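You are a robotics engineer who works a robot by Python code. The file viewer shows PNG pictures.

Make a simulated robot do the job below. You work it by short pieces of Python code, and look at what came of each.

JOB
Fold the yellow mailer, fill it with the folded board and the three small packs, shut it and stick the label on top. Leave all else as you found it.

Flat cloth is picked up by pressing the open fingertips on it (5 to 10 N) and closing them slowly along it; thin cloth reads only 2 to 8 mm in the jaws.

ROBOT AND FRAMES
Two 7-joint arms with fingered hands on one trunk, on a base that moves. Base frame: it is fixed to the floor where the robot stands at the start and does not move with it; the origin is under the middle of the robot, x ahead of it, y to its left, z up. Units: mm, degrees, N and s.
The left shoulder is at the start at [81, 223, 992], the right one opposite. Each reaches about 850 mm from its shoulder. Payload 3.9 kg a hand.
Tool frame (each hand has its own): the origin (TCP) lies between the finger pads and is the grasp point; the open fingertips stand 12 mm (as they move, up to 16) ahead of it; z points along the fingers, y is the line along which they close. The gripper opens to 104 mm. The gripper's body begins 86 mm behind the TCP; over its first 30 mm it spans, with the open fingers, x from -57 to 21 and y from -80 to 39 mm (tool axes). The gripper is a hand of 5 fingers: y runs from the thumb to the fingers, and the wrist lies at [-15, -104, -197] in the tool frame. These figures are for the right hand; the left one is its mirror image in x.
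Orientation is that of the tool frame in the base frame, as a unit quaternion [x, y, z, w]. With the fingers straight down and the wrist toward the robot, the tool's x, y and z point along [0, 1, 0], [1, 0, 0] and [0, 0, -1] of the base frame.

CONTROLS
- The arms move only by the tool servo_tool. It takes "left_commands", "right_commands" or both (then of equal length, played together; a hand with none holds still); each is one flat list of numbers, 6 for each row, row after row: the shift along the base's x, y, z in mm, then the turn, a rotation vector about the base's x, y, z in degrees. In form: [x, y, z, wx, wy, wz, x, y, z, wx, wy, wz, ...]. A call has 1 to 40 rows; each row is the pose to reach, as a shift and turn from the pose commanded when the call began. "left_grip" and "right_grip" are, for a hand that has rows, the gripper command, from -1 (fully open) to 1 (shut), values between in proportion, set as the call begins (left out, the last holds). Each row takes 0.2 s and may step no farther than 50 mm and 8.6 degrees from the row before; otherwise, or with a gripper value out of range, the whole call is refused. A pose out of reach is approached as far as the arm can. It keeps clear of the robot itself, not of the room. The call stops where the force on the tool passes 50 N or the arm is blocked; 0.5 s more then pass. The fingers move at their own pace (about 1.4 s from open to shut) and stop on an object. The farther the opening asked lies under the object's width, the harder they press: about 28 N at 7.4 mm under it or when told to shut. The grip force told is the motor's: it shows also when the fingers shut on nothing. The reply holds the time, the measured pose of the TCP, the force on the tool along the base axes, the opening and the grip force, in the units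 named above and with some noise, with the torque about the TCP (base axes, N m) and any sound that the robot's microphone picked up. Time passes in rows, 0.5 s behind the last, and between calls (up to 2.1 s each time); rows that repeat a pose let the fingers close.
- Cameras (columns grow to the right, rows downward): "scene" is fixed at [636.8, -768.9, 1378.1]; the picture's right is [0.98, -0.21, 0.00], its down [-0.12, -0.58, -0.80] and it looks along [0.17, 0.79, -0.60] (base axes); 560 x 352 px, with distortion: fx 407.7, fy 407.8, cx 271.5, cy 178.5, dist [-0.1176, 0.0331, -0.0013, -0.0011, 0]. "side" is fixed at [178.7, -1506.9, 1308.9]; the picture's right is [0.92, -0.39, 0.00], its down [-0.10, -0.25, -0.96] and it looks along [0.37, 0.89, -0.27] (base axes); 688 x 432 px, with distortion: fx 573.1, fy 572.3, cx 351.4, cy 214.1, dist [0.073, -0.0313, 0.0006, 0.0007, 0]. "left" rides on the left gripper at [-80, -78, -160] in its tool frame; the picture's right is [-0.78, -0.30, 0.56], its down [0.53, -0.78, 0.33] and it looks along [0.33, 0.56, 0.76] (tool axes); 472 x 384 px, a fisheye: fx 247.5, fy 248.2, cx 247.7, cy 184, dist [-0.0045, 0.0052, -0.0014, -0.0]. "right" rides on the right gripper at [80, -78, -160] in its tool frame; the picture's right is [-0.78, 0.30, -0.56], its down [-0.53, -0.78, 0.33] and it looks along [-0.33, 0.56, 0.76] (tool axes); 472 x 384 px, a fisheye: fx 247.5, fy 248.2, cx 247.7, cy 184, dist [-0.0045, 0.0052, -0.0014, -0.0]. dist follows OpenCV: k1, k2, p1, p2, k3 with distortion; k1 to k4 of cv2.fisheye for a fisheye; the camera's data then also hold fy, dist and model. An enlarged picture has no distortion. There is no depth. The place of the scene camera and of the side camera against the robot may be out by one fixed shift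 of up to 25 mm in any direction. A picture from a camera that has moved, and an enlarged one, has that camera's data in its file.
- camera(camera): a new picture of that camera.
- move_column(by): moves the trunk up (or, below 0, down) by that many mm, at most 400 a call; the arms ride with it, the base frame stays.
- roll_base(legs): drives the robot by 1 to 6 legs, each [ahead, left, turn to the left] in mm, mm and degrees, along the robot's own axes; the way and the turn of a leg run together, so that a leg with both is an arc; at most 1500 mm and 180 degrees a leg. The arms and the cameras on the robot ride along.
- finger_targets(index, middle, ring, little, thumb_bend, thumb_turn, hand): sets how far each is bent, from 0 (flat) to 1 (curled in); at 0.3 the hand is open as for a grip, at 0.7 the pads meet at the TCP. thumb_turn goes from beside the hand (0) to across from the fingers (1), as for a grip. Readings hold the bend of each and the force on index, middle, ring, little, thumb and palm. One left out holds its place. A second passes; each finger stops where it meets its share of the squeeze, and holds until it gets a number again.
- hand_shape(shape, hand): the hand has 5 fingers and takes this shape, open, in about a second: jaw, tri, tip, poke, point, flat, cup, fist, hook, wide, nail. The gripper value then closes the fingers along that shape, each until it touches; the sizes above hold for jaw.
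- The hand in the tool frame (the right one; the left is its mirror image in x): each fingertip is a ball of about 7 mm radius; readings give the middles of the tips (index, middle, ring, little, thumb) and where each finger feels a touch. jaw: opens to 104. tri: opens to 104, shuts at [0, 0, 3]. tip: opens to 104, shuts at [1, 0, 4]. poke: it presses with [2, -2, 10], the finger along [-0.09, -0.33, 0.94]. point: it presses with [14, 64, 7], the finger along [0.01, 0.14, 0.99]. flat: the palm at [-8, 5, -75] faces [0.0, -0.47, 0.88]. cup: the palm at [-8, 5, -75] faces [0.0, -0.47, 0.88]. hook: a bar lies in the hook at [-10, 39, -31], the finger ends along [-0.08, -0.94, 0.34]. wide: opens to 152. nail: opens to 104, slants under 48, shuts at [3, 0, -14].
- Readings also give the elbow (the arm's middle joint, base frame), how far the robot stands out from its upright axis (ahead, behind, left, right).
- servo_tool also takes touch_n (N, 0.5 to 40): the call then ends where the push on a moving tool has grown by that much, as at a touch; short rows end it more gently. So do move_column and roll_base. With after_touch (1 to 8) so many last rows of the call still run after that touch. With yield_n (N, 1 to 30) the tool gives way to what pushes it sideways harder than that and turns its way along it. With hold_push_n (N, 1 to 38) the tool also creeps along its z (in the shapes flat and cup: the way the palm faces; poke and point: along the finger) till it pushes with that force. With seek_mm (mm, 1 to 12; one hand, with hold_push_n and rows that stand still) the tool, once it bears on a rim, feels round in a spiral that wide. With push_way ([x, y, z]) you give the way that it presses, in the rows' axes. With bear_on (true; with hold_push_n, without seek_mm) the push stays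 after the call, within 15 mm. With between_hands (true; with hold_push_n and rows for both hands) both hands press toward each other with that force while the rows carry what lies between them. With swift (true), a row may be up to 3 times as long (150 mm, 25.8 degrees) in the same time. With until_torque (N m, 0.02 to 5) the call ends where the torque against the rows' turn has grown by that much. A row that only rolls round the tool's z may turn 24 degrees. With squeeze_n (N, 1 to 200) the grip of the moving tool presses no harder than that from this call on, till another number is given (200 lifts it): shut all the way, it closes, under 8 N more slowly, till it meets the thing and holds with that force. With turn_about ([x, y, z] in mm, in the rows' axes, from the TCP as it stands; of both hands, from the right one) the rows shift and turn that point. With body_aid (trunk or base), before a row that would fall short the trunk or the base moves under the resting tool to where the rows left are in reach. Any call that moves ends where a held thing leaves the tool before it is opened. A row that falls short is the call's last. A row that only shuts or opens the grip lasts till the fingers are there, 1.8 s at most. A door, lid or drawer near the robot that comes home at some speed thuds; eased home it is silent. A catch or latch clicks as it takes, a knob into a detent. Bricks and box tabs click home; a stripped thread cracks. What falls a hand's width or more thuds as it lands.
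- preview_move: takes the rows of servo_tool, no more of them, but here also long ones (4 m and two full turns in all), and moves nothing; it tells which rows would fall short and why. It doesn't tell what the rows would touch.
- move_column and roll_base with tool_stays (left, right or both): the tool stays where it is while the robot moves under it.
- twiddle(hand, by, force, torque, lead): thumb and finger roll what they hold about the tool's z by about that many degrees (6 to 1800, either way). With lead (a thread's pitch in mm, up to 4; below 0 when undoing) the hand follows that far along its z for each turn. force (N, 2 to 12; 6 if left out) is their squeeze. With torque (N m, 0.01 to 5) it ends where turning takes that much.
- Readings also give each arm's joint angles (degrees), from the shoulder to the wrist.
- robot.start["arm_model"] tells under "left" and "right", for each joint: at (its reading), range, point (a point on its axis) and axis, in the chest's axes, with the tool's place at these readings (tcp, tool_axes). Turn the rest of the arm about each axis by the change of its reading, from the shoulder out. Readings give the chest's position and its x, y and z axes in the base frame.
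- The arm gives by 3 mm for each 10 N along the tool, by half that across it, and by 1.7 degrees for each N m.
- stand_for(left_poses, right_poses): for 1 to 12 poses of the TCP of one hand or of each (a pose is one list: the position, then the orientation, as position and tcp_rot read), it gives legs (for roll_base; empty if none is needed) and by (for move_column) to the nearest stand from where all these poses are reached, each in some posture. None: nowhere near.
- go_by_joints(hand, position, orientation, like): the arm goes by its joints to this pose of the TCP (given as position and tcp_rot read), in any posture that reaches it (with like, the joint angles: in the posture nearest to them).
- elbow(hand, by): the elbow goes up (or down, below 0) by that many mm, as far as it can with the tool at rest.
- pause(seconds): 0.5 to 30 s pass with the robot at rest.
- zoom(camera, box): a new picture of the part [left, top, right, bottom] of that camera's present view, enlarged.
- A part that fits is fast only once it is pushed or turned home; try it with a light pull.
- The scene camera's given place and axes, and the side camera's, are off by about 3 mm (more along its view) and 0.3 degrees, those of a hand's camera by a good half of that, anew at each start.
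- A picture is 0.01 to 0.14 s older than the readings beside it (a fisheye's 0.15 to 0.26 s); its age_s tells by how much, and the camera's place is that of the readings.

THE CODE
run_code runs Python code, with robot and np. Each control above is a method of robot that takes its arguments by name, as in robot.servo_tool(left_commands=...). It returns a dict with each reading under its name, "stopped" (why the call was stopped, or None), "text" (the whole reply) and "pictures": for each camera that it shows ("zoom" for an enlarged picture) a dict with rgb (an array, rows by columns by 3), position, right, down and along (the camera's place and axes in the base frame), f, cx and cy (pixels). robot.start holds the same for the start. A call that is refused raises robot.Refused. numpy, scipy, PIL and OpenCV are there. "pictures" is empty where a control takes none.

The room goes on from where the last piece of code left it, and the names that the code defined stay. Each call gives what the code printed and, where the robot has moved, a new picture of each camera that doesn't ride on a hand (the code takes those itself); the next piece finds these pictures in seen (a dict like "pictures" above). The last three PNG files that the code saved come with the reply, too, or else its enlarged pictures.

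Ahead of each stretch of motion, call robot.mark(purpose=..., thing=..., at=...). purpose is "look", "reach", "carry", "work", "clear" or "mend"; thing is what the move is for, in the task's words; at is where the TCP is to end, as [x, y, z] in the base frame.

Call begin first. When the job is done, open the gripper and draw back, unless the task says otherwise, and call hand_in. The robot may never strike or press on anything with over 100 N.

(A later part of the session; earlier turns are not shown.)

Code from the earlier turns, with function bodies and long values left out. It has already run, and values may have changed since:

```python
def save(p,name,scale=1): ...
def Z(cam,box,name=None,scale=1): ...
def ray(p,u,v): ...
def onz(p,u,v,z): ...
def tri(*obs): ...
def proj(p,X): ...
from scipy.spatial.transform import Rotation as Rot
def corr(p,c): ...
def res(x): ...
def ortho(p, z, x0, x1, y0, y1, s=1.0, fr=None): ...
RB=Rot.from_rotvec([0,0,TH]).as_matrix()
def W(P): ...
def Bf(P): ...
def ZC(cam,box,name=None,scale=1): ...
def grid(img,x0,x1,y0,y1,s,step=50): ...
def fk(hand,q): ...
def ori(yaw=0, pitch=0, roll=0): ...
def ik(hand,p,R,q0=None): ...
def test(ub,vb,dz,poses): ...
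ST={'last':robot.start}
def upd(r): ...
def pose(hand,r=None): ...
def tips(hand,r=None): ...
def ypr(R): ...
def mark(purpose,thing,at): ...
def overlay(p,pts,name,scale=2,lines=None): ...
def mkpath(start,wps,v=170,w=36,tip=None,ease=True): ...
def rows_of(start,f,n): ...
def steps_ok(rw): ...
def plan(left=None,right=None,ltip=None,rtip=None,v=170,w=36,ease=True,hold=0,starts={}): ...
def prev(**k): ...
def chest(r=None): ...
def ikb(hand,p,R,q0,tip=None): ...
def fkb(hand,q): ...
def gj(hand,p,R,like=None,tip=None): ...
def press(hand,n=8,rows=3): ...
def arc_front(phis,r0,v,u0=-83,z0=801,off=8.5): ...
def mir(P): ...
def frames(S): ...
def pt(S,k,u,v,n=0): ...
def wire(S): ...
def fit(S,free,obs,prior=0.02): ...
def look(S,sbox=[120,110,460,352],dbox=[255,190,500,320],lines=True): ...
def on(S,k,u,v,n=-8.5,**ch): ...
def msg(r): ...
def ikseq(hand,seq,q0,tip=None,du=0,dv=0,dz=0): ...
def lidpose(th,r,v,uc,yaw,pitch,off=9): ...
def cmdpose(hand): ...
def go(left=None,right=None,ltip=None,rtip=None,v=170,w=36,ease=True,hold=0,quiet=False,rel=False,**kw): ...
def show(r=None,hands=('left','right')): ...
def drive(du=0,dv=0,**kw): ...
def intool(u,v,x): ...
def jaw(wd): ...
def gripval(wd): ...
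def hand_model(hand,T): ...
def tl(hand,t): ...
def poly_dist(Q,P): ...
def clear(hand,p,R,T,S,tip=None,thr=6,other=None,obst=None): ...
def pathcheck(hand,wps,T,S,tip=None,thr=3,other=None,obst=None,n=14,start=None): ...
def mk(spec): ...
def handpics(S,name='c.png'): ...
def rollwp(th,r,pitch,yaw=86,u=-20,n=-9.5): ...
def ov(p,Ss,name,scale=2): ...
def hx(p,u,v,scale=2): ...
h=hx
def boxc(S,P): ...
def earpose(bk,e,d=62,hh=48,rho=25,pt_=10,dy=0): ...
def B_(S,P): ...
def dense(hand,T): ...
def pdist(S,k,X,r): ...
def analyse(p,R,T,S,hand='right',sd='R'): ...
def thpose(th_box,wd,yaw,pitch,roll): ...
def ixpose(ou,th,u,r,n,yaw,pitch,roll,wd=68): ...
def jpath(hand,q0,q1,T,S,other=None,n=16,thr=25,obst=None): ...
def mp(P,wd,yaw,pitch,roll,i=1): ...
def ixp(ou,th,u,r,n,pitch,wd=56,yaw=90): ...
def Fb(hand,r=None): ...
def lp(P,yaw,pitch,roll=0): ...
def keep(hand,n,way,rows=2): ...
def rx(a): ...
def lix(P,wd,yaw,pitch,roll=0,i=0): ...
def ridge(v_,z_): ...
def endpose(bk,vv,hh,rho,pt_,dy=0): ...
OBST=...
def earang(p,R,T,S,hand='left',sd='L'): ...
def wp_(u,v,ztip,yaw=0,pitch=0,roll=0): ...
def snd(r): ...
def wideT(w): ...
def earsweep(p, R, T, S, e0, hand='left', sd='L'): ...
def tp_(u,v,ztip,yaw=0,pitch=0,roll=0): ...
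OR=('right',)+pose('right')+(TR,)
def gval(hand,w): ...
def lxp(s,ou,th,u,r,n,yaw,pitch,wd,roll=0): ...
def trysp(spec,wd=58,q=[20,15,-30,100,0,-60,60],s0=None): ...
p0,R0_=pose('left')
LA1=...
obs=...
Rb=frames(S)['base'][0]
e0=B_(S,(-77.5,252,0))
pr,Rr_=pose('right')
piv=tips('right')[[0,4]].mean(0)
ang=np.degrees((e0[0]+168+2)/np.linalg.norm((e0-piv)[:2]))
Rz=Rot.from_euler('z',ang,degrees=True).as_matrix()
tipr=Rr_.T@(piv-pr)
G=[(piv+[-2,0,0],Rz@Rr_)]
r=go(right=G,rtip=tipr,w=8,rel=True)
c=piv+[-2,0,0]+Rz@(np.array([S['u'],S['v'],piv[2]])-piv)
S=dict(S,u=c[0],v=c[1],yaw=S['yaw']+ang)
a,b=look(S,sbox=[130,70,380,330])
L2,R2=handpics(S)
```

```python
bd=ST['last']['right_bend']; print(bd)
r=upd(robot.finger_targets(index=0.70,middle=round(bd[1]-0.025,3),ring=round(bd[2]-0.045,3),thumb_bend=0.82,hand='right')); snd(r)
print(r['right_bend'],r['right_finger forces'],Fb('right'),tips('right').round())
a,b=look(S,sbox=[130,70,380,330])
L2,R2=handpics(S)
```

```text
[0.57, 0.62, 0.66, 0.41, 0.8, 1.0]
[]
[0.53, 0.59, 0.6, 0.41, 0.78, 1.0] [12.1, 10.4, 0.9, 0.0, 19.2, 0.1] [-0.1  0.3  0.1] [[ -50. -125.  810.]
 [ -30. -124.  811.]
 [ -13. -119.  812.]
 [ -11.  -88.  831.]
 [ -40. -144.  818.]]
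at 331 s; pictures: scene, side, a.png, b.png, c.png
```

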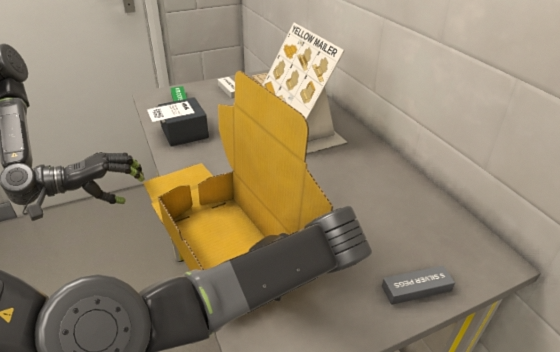

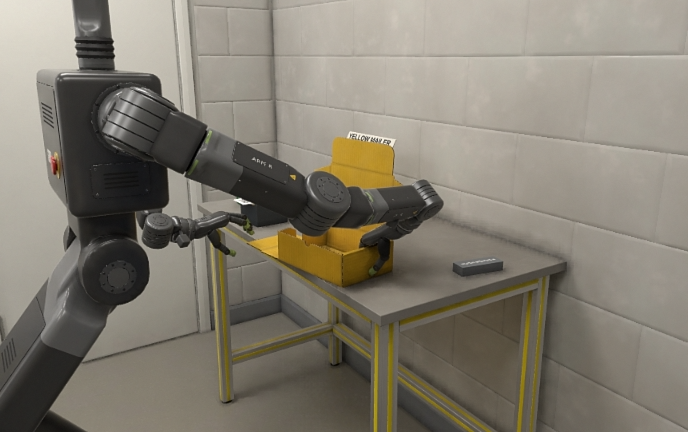

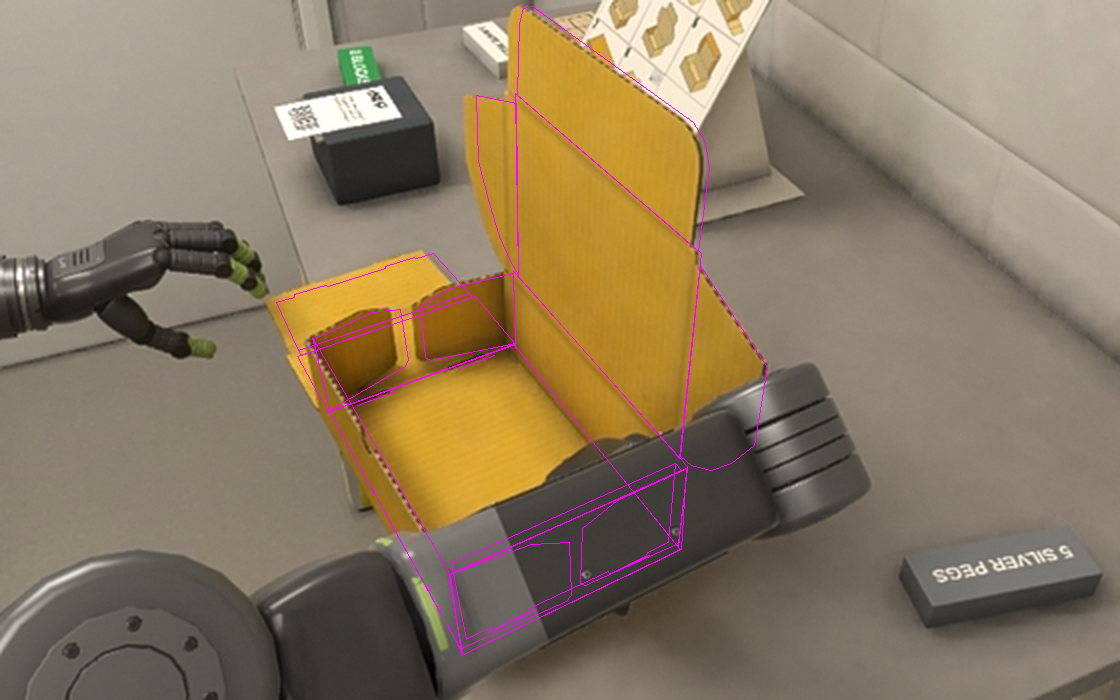

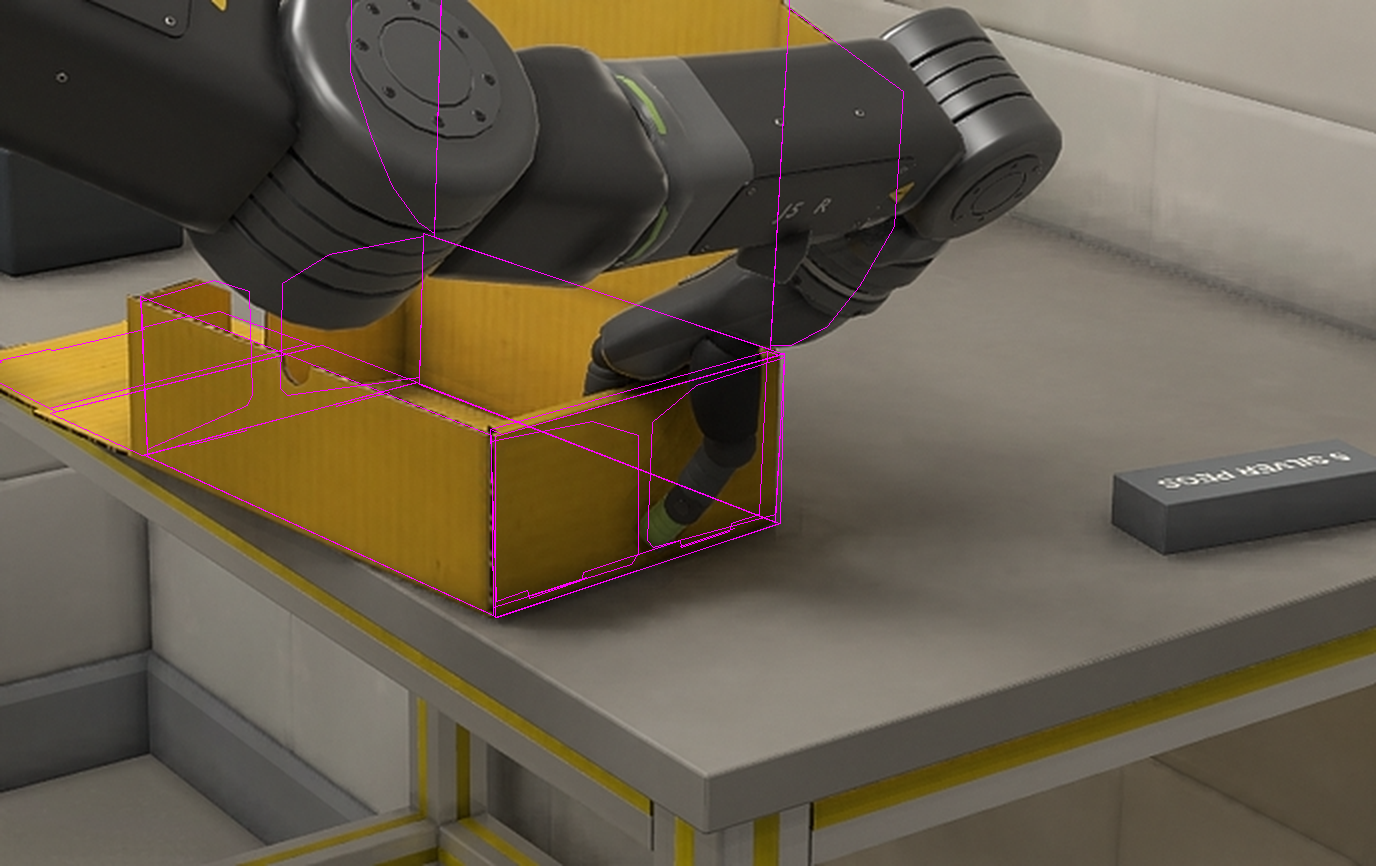

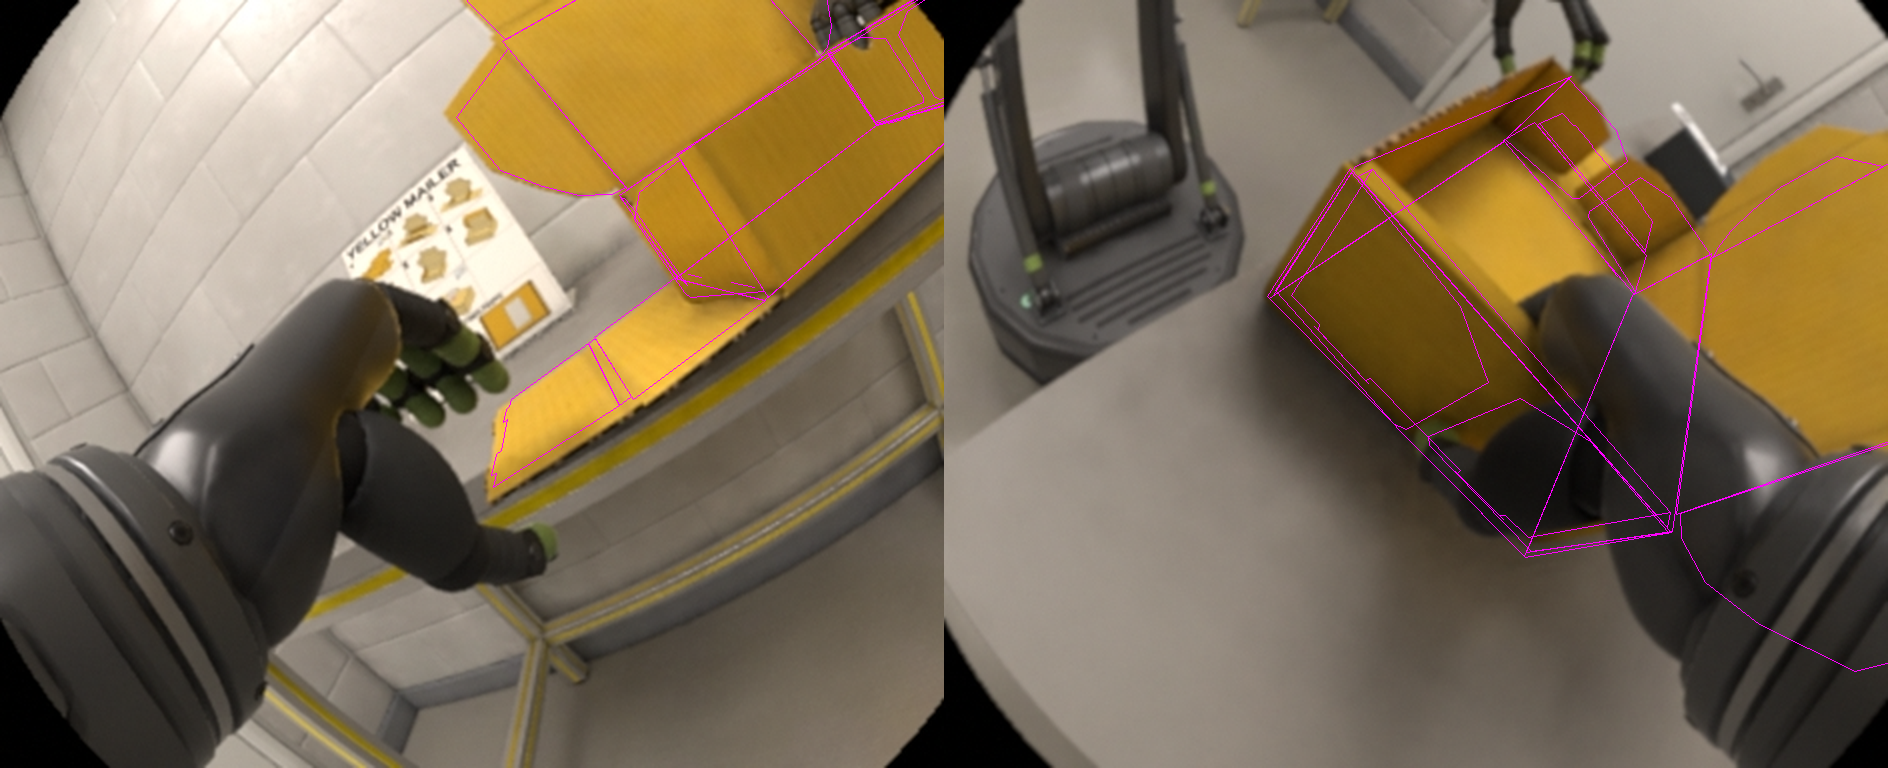

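```python
mark('work','yellow mailer: hold it down',pose('right')[0])
r=keep('right',26,[0,0,-1],rows=3); print(Fb('right'),r['right_finger forces'])
a,b=look(S,sbox=[130,70,380,330],dbox=[245,190,490,320],lines=False)
L2,R2=handpics(None)
```

```text
[-1.1 -1.7 14. ] [32.3, 10.0, 2.8, 0.0, 22.1, 0.1]
at 332 s; pictures: scene, side, a.png, b.png, c.png
```

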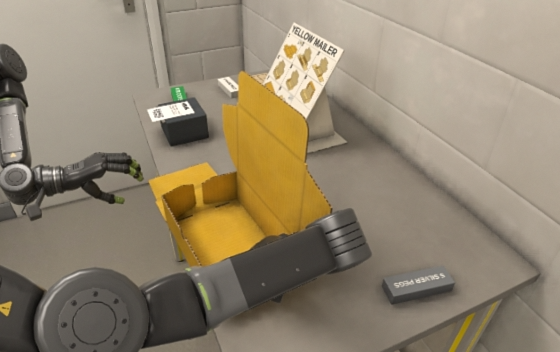

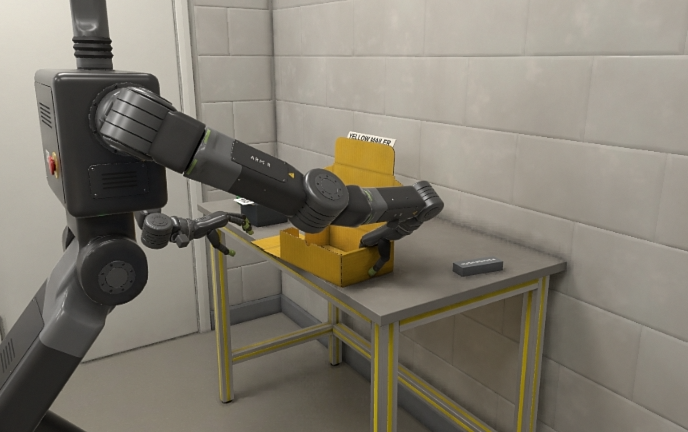

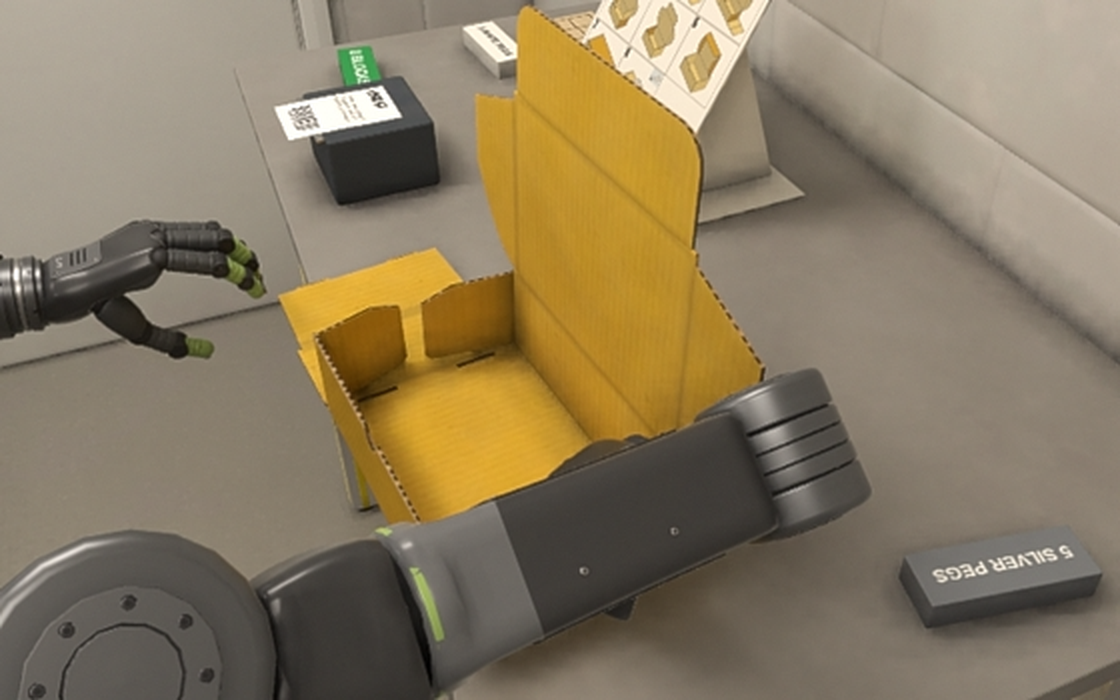

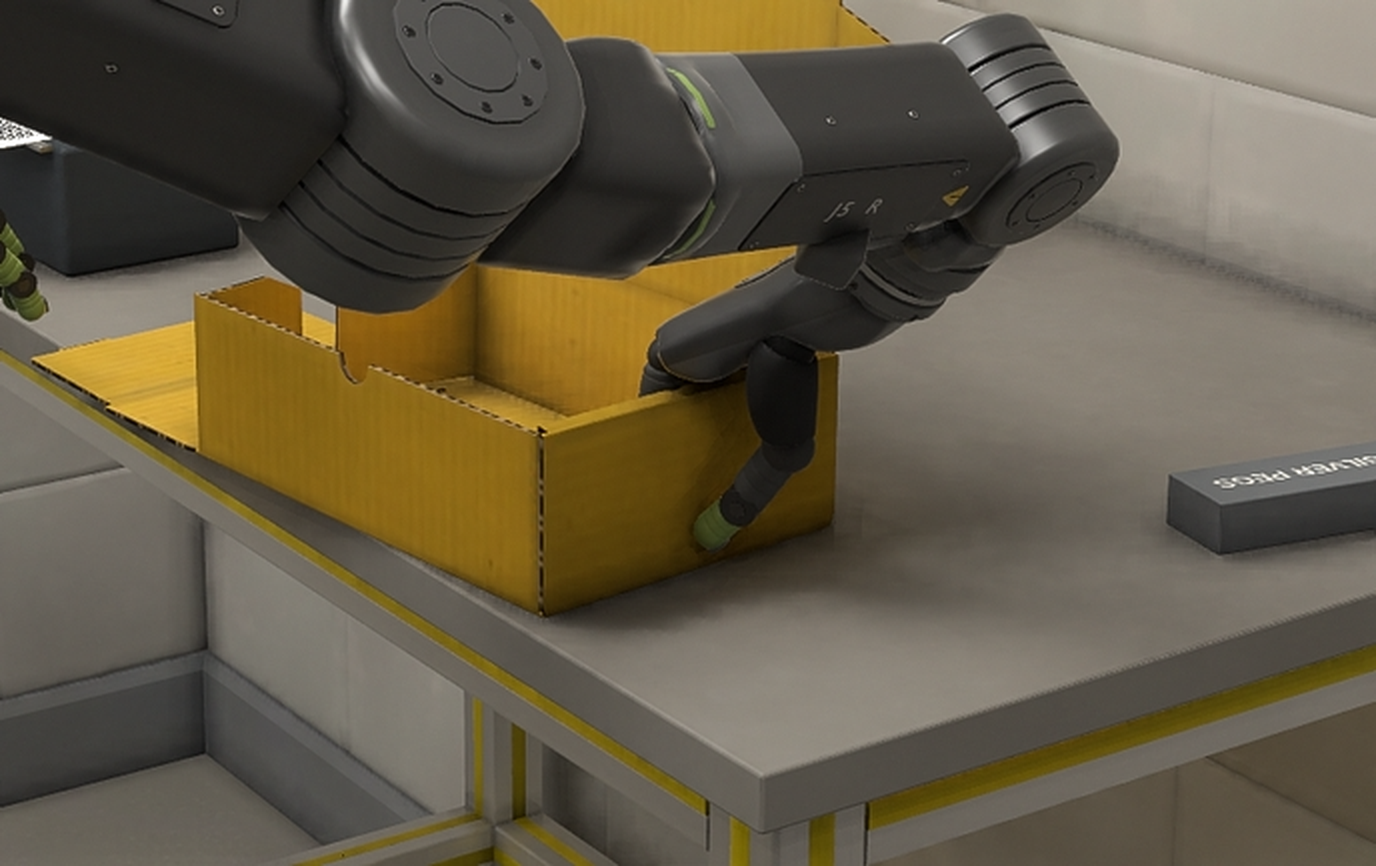

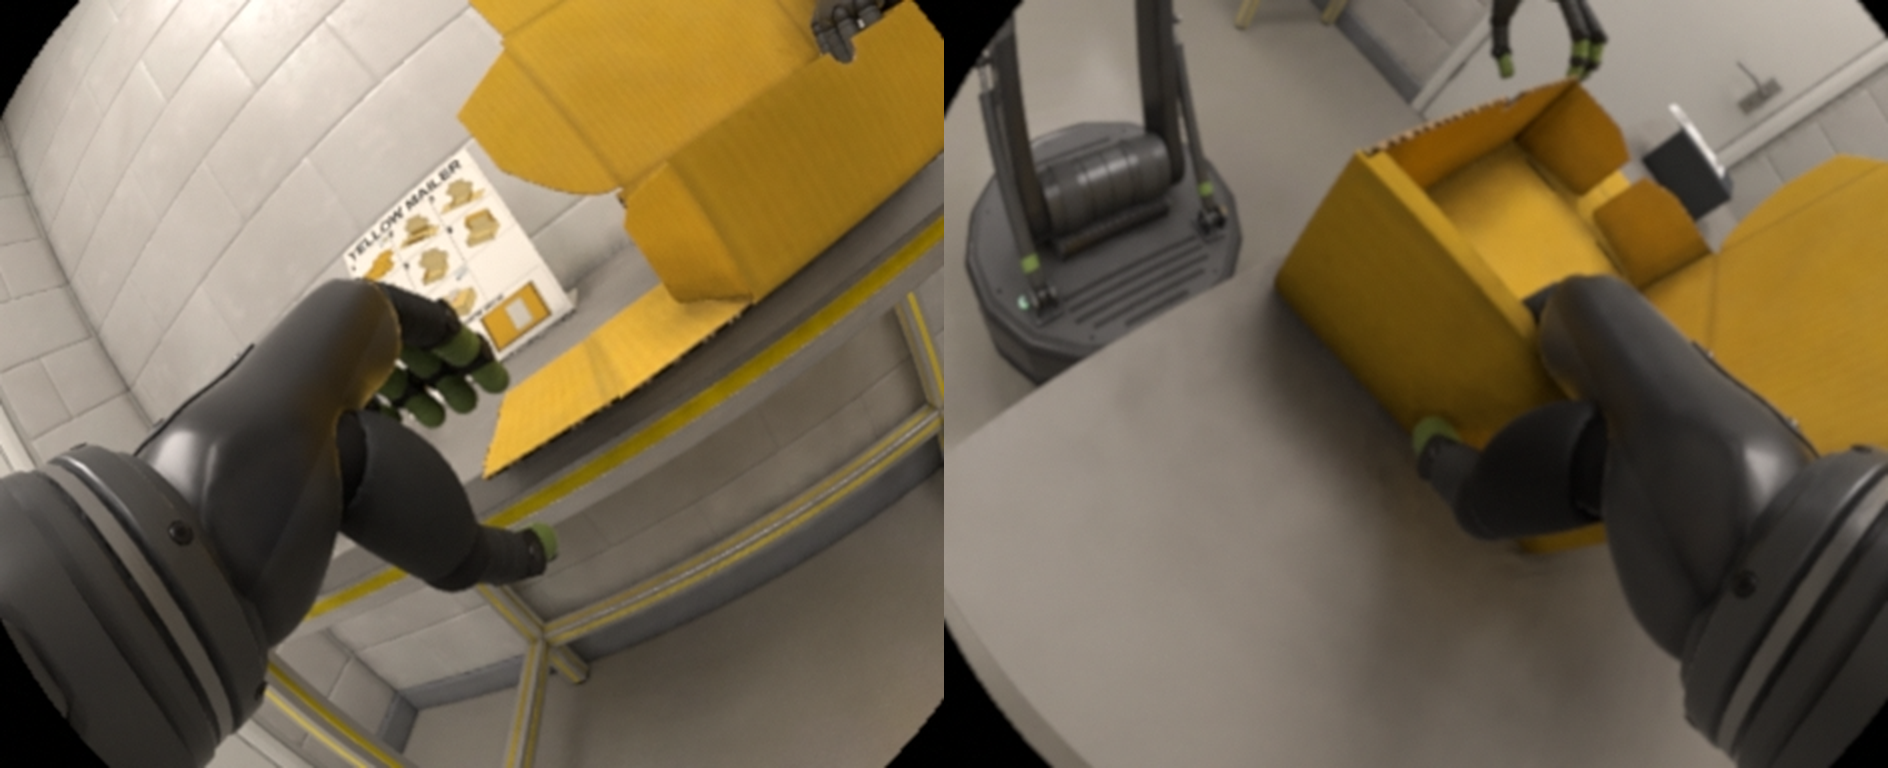

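```python
obs=[(h(b,543,616),'outR',(-82.5,-128,-1)),(h(b,831,524),'outR',(82.5,-128,-1)),(h(b,32,359),'inL',(-76,289.5,0)),(h(b,198,450),'outL',(-82.5,128,-1)),(h(b,196,294),'front',(-160,125.5,0)),(h(a,279,296),'inL',(-76,289.5,0)),(h(a,435,248),'inL',(76,289.5,0)),(h(a,476,359),'base',(43.5,122,1.3)),(h(a,476,95),'wL',(288,187,0)),(h(a,694,249),'lid',(319,-117,0)),(h(a,763,373),'wR',(288,-187,0)),
(h(L2,484,477),'inL',(-76,289.5,0)),(h(L2,751,302),'outL',(-82.5,128,0)),(h(L2,458,118),'wL',(288,187,0)),(h(a,315,334),'front',(-160,125.5,0)),(h(R2,1358-944,153),'front',(-160,-125.5,0)),(h(a,400,307),'efL',(-142,203,0)),(h(a,421,303),'ebL',(142,203,0))]
S=fit(dict(S,yaw=6.5),['u','v','yaw','back','lid','front','ebL','efL'],obs); Rb=frames(S)['base'][0]; vb=RB@Rb[:,1]; ub=RB@Rb[:,0]
print(B_(S,(-77.5,252,0)).round(1),B_(S,(-76,289.5,0)).round(1))
TR=np.array(ST['last']['right_fingertips']); OR=('right',)+pose('right')+(TR,); OR2=OR
spec=[(0,0,-73,44,-30,-7,50),(9,0,-72,43,-18,-9,47),(26,3,-67,45,-14,-13,39),(46,8,-62,46,-12,-22,29),(65,14,-52,48,-10,-44,23),(80,22,-35,50,-10,-68,22),(88,34,-18,50,-10,-84,23),(90,60,-8,50,-9.5,-88,21),(90,88,-5,51,-9,-90,17),(90,110,-4,55,-9,-90,8),(90,130,-4,60,-9,-90,1)]
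LW=trysp(spec,s0=S,q=ST['last']['left_joint angles'])
LA=[(LW[0][0]+[-26,0,22],LW[0][1]),(LW[0][0]+[-16,0,-6],LW[0][1]),(LW[0][0]+[0,0,-4],LW[0][1])]
pathcheck('left',LA,jaw(58),S,thr=6,n=20); pathcheck('left',LW,jaw(58),None,thr=8,n=40,start=LA[-1],obst=OBST,other=OR)
prev(left=LA+LW[1:],v=200,w=45)
```

```text
rms 1.54 {'u': -60.6, 'v': -10.8, 'yaw': 6.3, 'front': 88.2, 'back': 88.9, 'lid': -1.5, 'z': 0, 'tuck': -2, 'wR': 1.6, 'ebR': 90, 'efR': 87.2, 'outR': 90, 'rollR': 180, 'ebL': 78.2, 'tilt': 0, 'roll': 0, 'efL': 75.3, 'outL': 0, 'rollL': 0}
[-165.3  231.2  801. ] [-167.9  268.6  801. ]
(0, 0) [-187.  244.  746.] ix [-73. 258. -30.] th [-120.  270.  -85.] [ 16.  51. -84.  99. -75. -72. 129.] e0 mg43 [-491.  474.  991.] inL/middle2 -3
(9, 0) [-187.  245.  779.] ix [-72. 258.   2.] th [-121.  272.  -50.] [  6.  55. -69. 109. -74. -61. 121.] e0 mg35 [-524.  492. 1005.] inL/middle2 -10
(26, 3) [-184.  241.  828.] ix [-67. 251.  47.] th [-122.  270.    2.] [  0.  61. -54. 123. -55. -50. 104.] e0 mg21 [-541.  513. 1033.] inL/index2 -8
(46, 8) [-177.  220.  879.] ix [-62. 224.  92.] th [-119.  254.   58.] [  6.  66. -45. 132. -19. -43.  76.] e0 mg11 [-525.  527. 1061.] inL/index2 -9
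(65, 14) [-156.  191.  914.] ix [-52. 183. 123.] th [-96. 234.  96.] [ 20.  67. -42. 127.  38. -30.  26.] e0 mg17 [-490.  530. 1077.] inL/index2 -5
(80, 22) [-122.  159.  926.] ix [-35. 141. 136.] th [-55. 206. 109.] [ 36.  57. -45. 110.  91. -41. -33.] e0 mg34 [-431.  500. 1057.] inL/index2 1
(88, 34) [-92. 132. 924.] ix [-18. 111. 133.] th [-19. 179. 106.] [ 42.  44. -43.  92. 103. -59. -56.] e0 mg51 [-379.  449. 1030.] inL/index2 1
(90, 60) [-77. 109. 910.] ix [ -8.  86. 118.] th [ -4. 155.  93.] [ 44.  36. -41.  85.  99. -65. -59.] e0 mg49 [-355.  413. 1016.] inL/middle2 0
(90, 88) [-71.  97. 889.] ix [-5. 72. 95.] th [  1. 143.  74.] [ 47.  33. -47.  81.  97. -65. -59.] e0 mg49 [-339.  400. 1021.] inL/middle2 -1
(90, 110) [-70.  92. 872.] ix [-4. 68. 73.] th [  2. 140.  63.] [ 53.  32. -56.  80.  91. -65. -53.] e0 mg50 [-320.  394. 1038.] efL/thumb2 2, ebL/thumb2 -4, outL/thumb2 2, inL/middle2 -0
(90, 130) [-70.  95. 854.] ix [-4. 70. 50.] th [  2. 143.  50.] [ 57.  31. -64.  79.  88. -64. -49.] e0 mg50 [-307.  389. 1053.] efL/thumb2 -0, ebL/thumb2 -5, inL/middle2 -0
left path: ['19/20: inL/middle2 4', '20/20: inL/middle2 -2']
left path: clear
20 rows: every row is in reach
left fingertips at the last pose, as now bent (base frame): [[662.0, -152.0, 851.0], [679.0, -147.0, 851.0], [695.0, -143.0, 855.0], [710.0, -140.0, 867.0], [647.0, -80.0, 851.0]]
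at 332 s; pictures: scene, side
```

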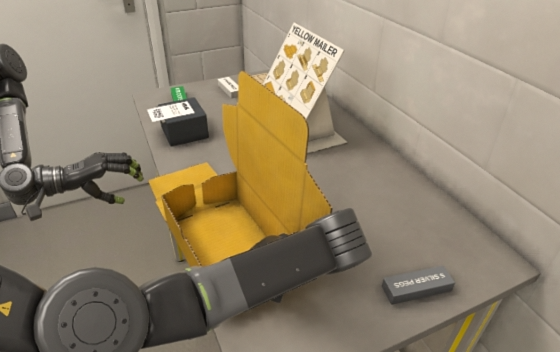

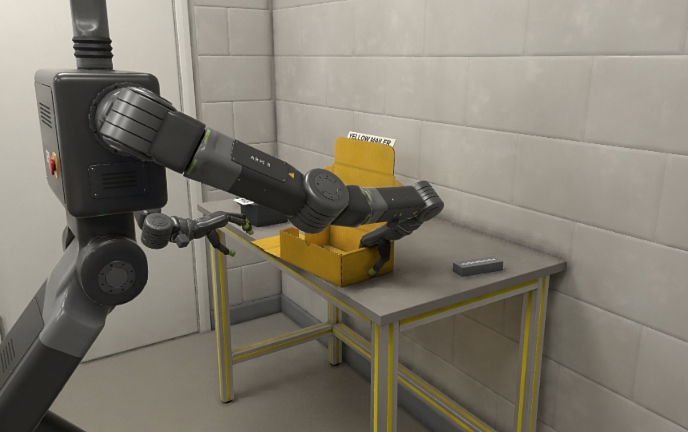

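```python
spec1=[(0,0,-70,42,-33,-7,52),(9,0,-70,42,-20,-8,49),(26,3,-67,45,-15,-12,41),(46,8,-62,46,-12,-22,30)]
L1=trysp(spec1,wd=66,s0=S,q=ST['last']['left_joint angles'])
LA=[(L1[0][0]+[-28,0,24],L1[0][1]),(L1[0][0]+[-17,0,-5],L1[0][1]),(L1[0][0]+[0,0,-3],L1[0][1])]
pathcheck('left',LA+L1[1:],jaw(66),None,thr=5,n=40)
mark('reach','left side wall of the yellow mailer',L1[0][0])
r=go(left=LA,v=120,left_grip=gval('left',66)); print(r['left_finger forces'])
mark('work','left side wall of the yellow mailer: fold it up',L1[-1][0])
r=go(left=L1[1:],v=95,w=30); msg(r); print(r['left_finger forces'],Fb('left'),Fb('right'))
S=dict(S,outL=48,rollL=10)
a,b=look(S,sbox=[130,70,380,330],dbox=[235,180,480,310])
L2,R2=handpics(S)
```

```text
(0, 0) [-185.  242.  739.] ix [-70. 256. -33.] th [-120.  268.  -96.] [ 16.  49. -85.  95. -77. -74. 131.] e0 mg40 [-488.  466.  984.] inL/middle2 -3
(9, 0) [-187.  244.  773.] ix [-70. 258.   0.] th [-123.  271.  -60.] [  6.  53. -69. 106. -77. -63. 123.] e0 mg38 [-525.  484.  995.] inL/middle2 -7
(26, 3) [-186.  241.  824.] ix [-67. 252.  47.] th [-126.  271.   -6.] [ -1.  60. -54. 121. -60. -51. 107.] e0 mg22 [-545.  509. 1026.] inL/index2 -9
(46, 8) [-180.  221.  876.] ix [-62. 224.  92.] th [-125.  256.   53.] [  4.  66. -44. 132. -22. -42.  79.] e0 mg11 [-530.  527. 1060.] inL/index2 -8
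left path: clear
t 334.6 stopped: None 
  left [-186.7  241.9  734.8] ypr [-0.7 52.2  0.3] F [-0.1  0.3  0.2] w 65.0 ff [0.0, 0.3, 0.0, 0.1, 0.0, 0.0] q [31, 47, -107, 94, -69, -85, 135]
     tips [[-159, 235, 764], [-158, 252, 763], [-161, 270, 767], [-169, 283, 777], [-209, 243, 701]]
[0.0, 0.3, 0.0, 0.1, 0.0, 0.0]
t 337.1 stopped: None 
  left [-180.   221.   875.7] ypr [-15.6  29.9   0. ] F [-2.3  0.9 -1.3] w 64.5 ff [0.0, 3.3, 0.1, 0.1, 0.0, 0.1] q [57, 72, -105, 133, -33, -52, 104]
     tips [[-146, 205, 892], [-142, 221, 892], [-138, 239, 896], [-138, 253, 908], [-212, 231, 853]]
['left_touch: [-, [6.5, 61.3, -20.5], -, -, -]', 'right_touch: [[8.8, 28.9, 13.0], [-10.2, 15.9, 8.2], [-28.3, 10.7, 8.1], -, [4.6, 11.4, -3.1]]']
[0.0, 3.3, 0.1, 0.1, 0.0, 0.1] [-2.1  1.2 -1.3] [ 1.7 -2.6 24.8]
at 337 s; pictures: scene, side, a.png, b.png, c.png
```

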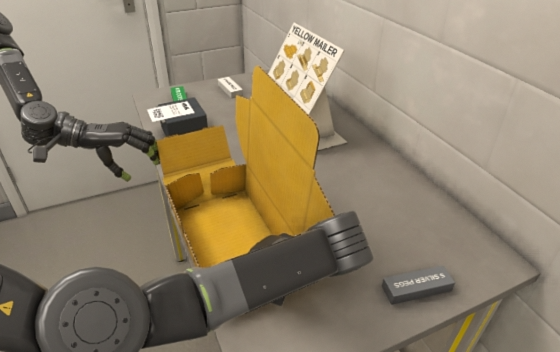

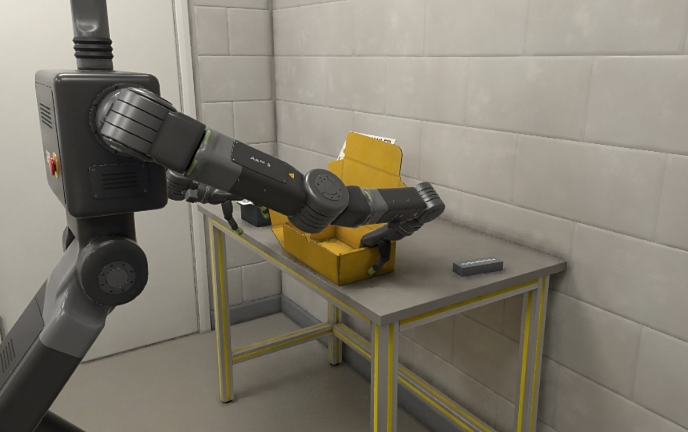

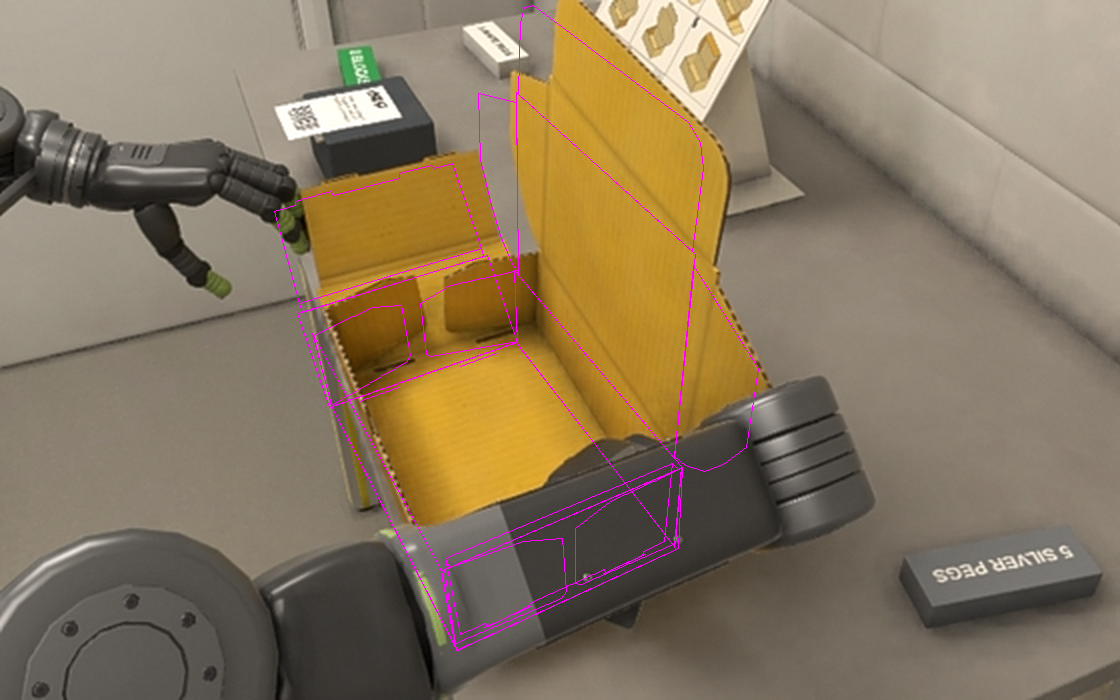

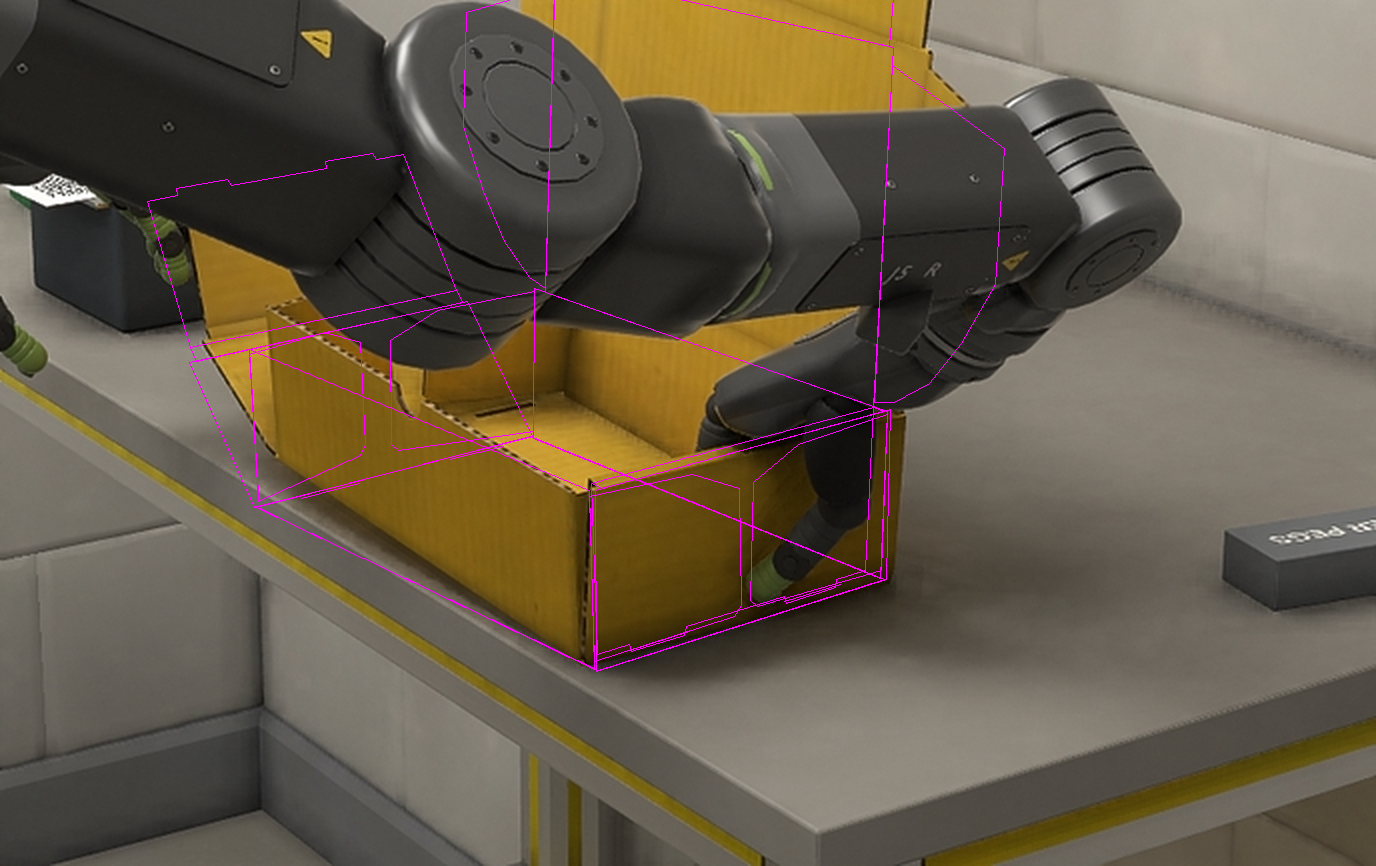

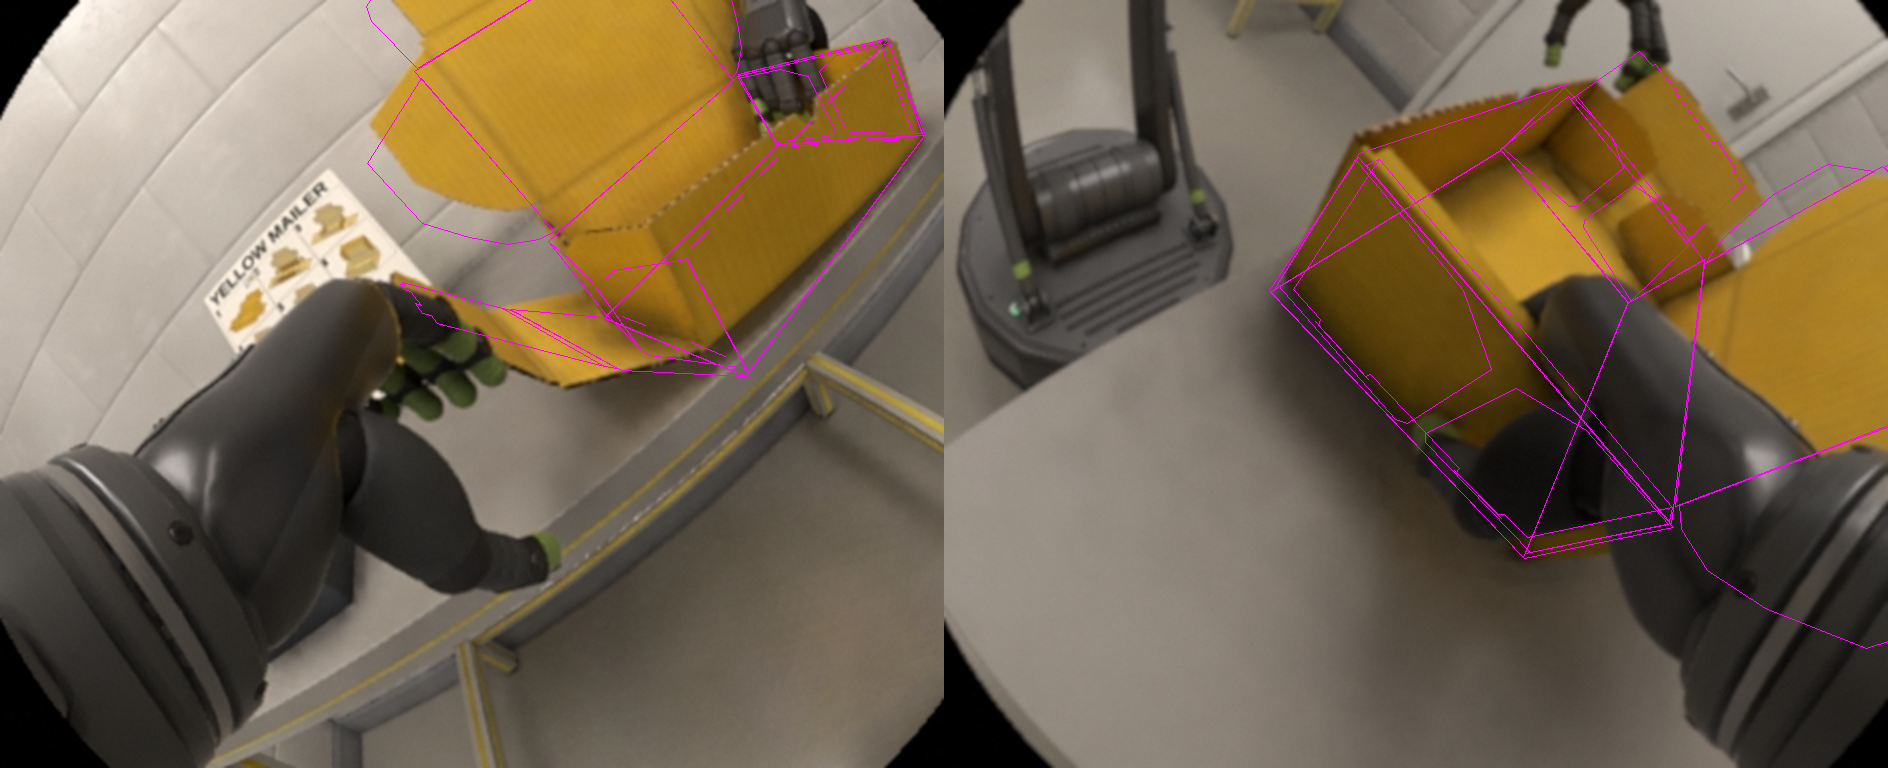

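```python
obs=[(h(b,587,665),'outR',(-82.5,-128,-1)),(h(b,898,580),'outR',(82.5,-128,-1)),(h(b,276,455),'outL',(-82.5,128,-1)),(h(b,266,307),'front',(-160,125.5,0)),(h(b,204,343),'outL',(-82.5,207,0)),(h(b,578,492),'front',(-160,-125.5,0)),
(h(a,301,191),'inL',(-76,289.5,0)),(h(a,476,152),'inL',(76,289.5,0)),(h(a,497,336),'base',(43.5,122,1.3)),(h(a,394,365),'base',(-43.5,122,1.3)),(h(a,512,72),'wL',(288,187,0)),(h(a,716,268),'lid',(319,-117,0)),(h(a,771,387),'wR',(288,-187,0)),(h(a,324,303),'front',(-160,125.5,0)),(h(a,416,278),'efL',(-142,203,0)),(h(a,444,278),'ebL',(142,203,0)),(h(a,538,254),'back',(159,125.5,0)),
(h(L2,566,387),'outL',(-82.5,207,0)),(h(L2,700,350),'outL',(-82.5,128,0)),(h(L2,370,125),'wL',(288,187,0)),(h(L2,650,227),'front',(-160,125.5,0)),(h(L2,562,238),'efL',(-142,203,0)),(h(R2,1354-944,135),'front',(-160,-125.5,0))]
S1=fit(dict(S,yaw=2,outL=28,rollL=45,roll=3,z=7),['u','v','z','yaw','roll','tilt','back','lid','front','ebL','efL','outL','rollL'],obs)
zl=ZC('left',[170,90,390,230]); ov(zl,S1,'b.png'); za=ZC('scene',[130,110,260,240]); ov(za,S1,'a.png')
print(boxc(S1,tips('left')).round())
```

```text
rms 1.3 {'u': -50.6, 'v': -8.0, 'yaw': 2.6, 'front': 82.4, 'back': 88.9, 'lid': -1.3, 'z': 10.7, 'tuck': -2, 'wR': 1.6, 'ebR': 90, 'efR': 87.2, 'outR': 90, 'rollR': 180, 'ebL': 78.5, 'tilt': 0.1, 'roll': 4.0, 'efL': 77.8, 'outL': 25.7, 'rollL': 30.9}
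[[ -86.  222.   65.]
 [ -81.  238.   64.]
 [ -77.  256.   66.]
 [ -76.  271.   77.]
 [-151.  248.   23.]]
at 337 s; pictures: b.png, a.png
```

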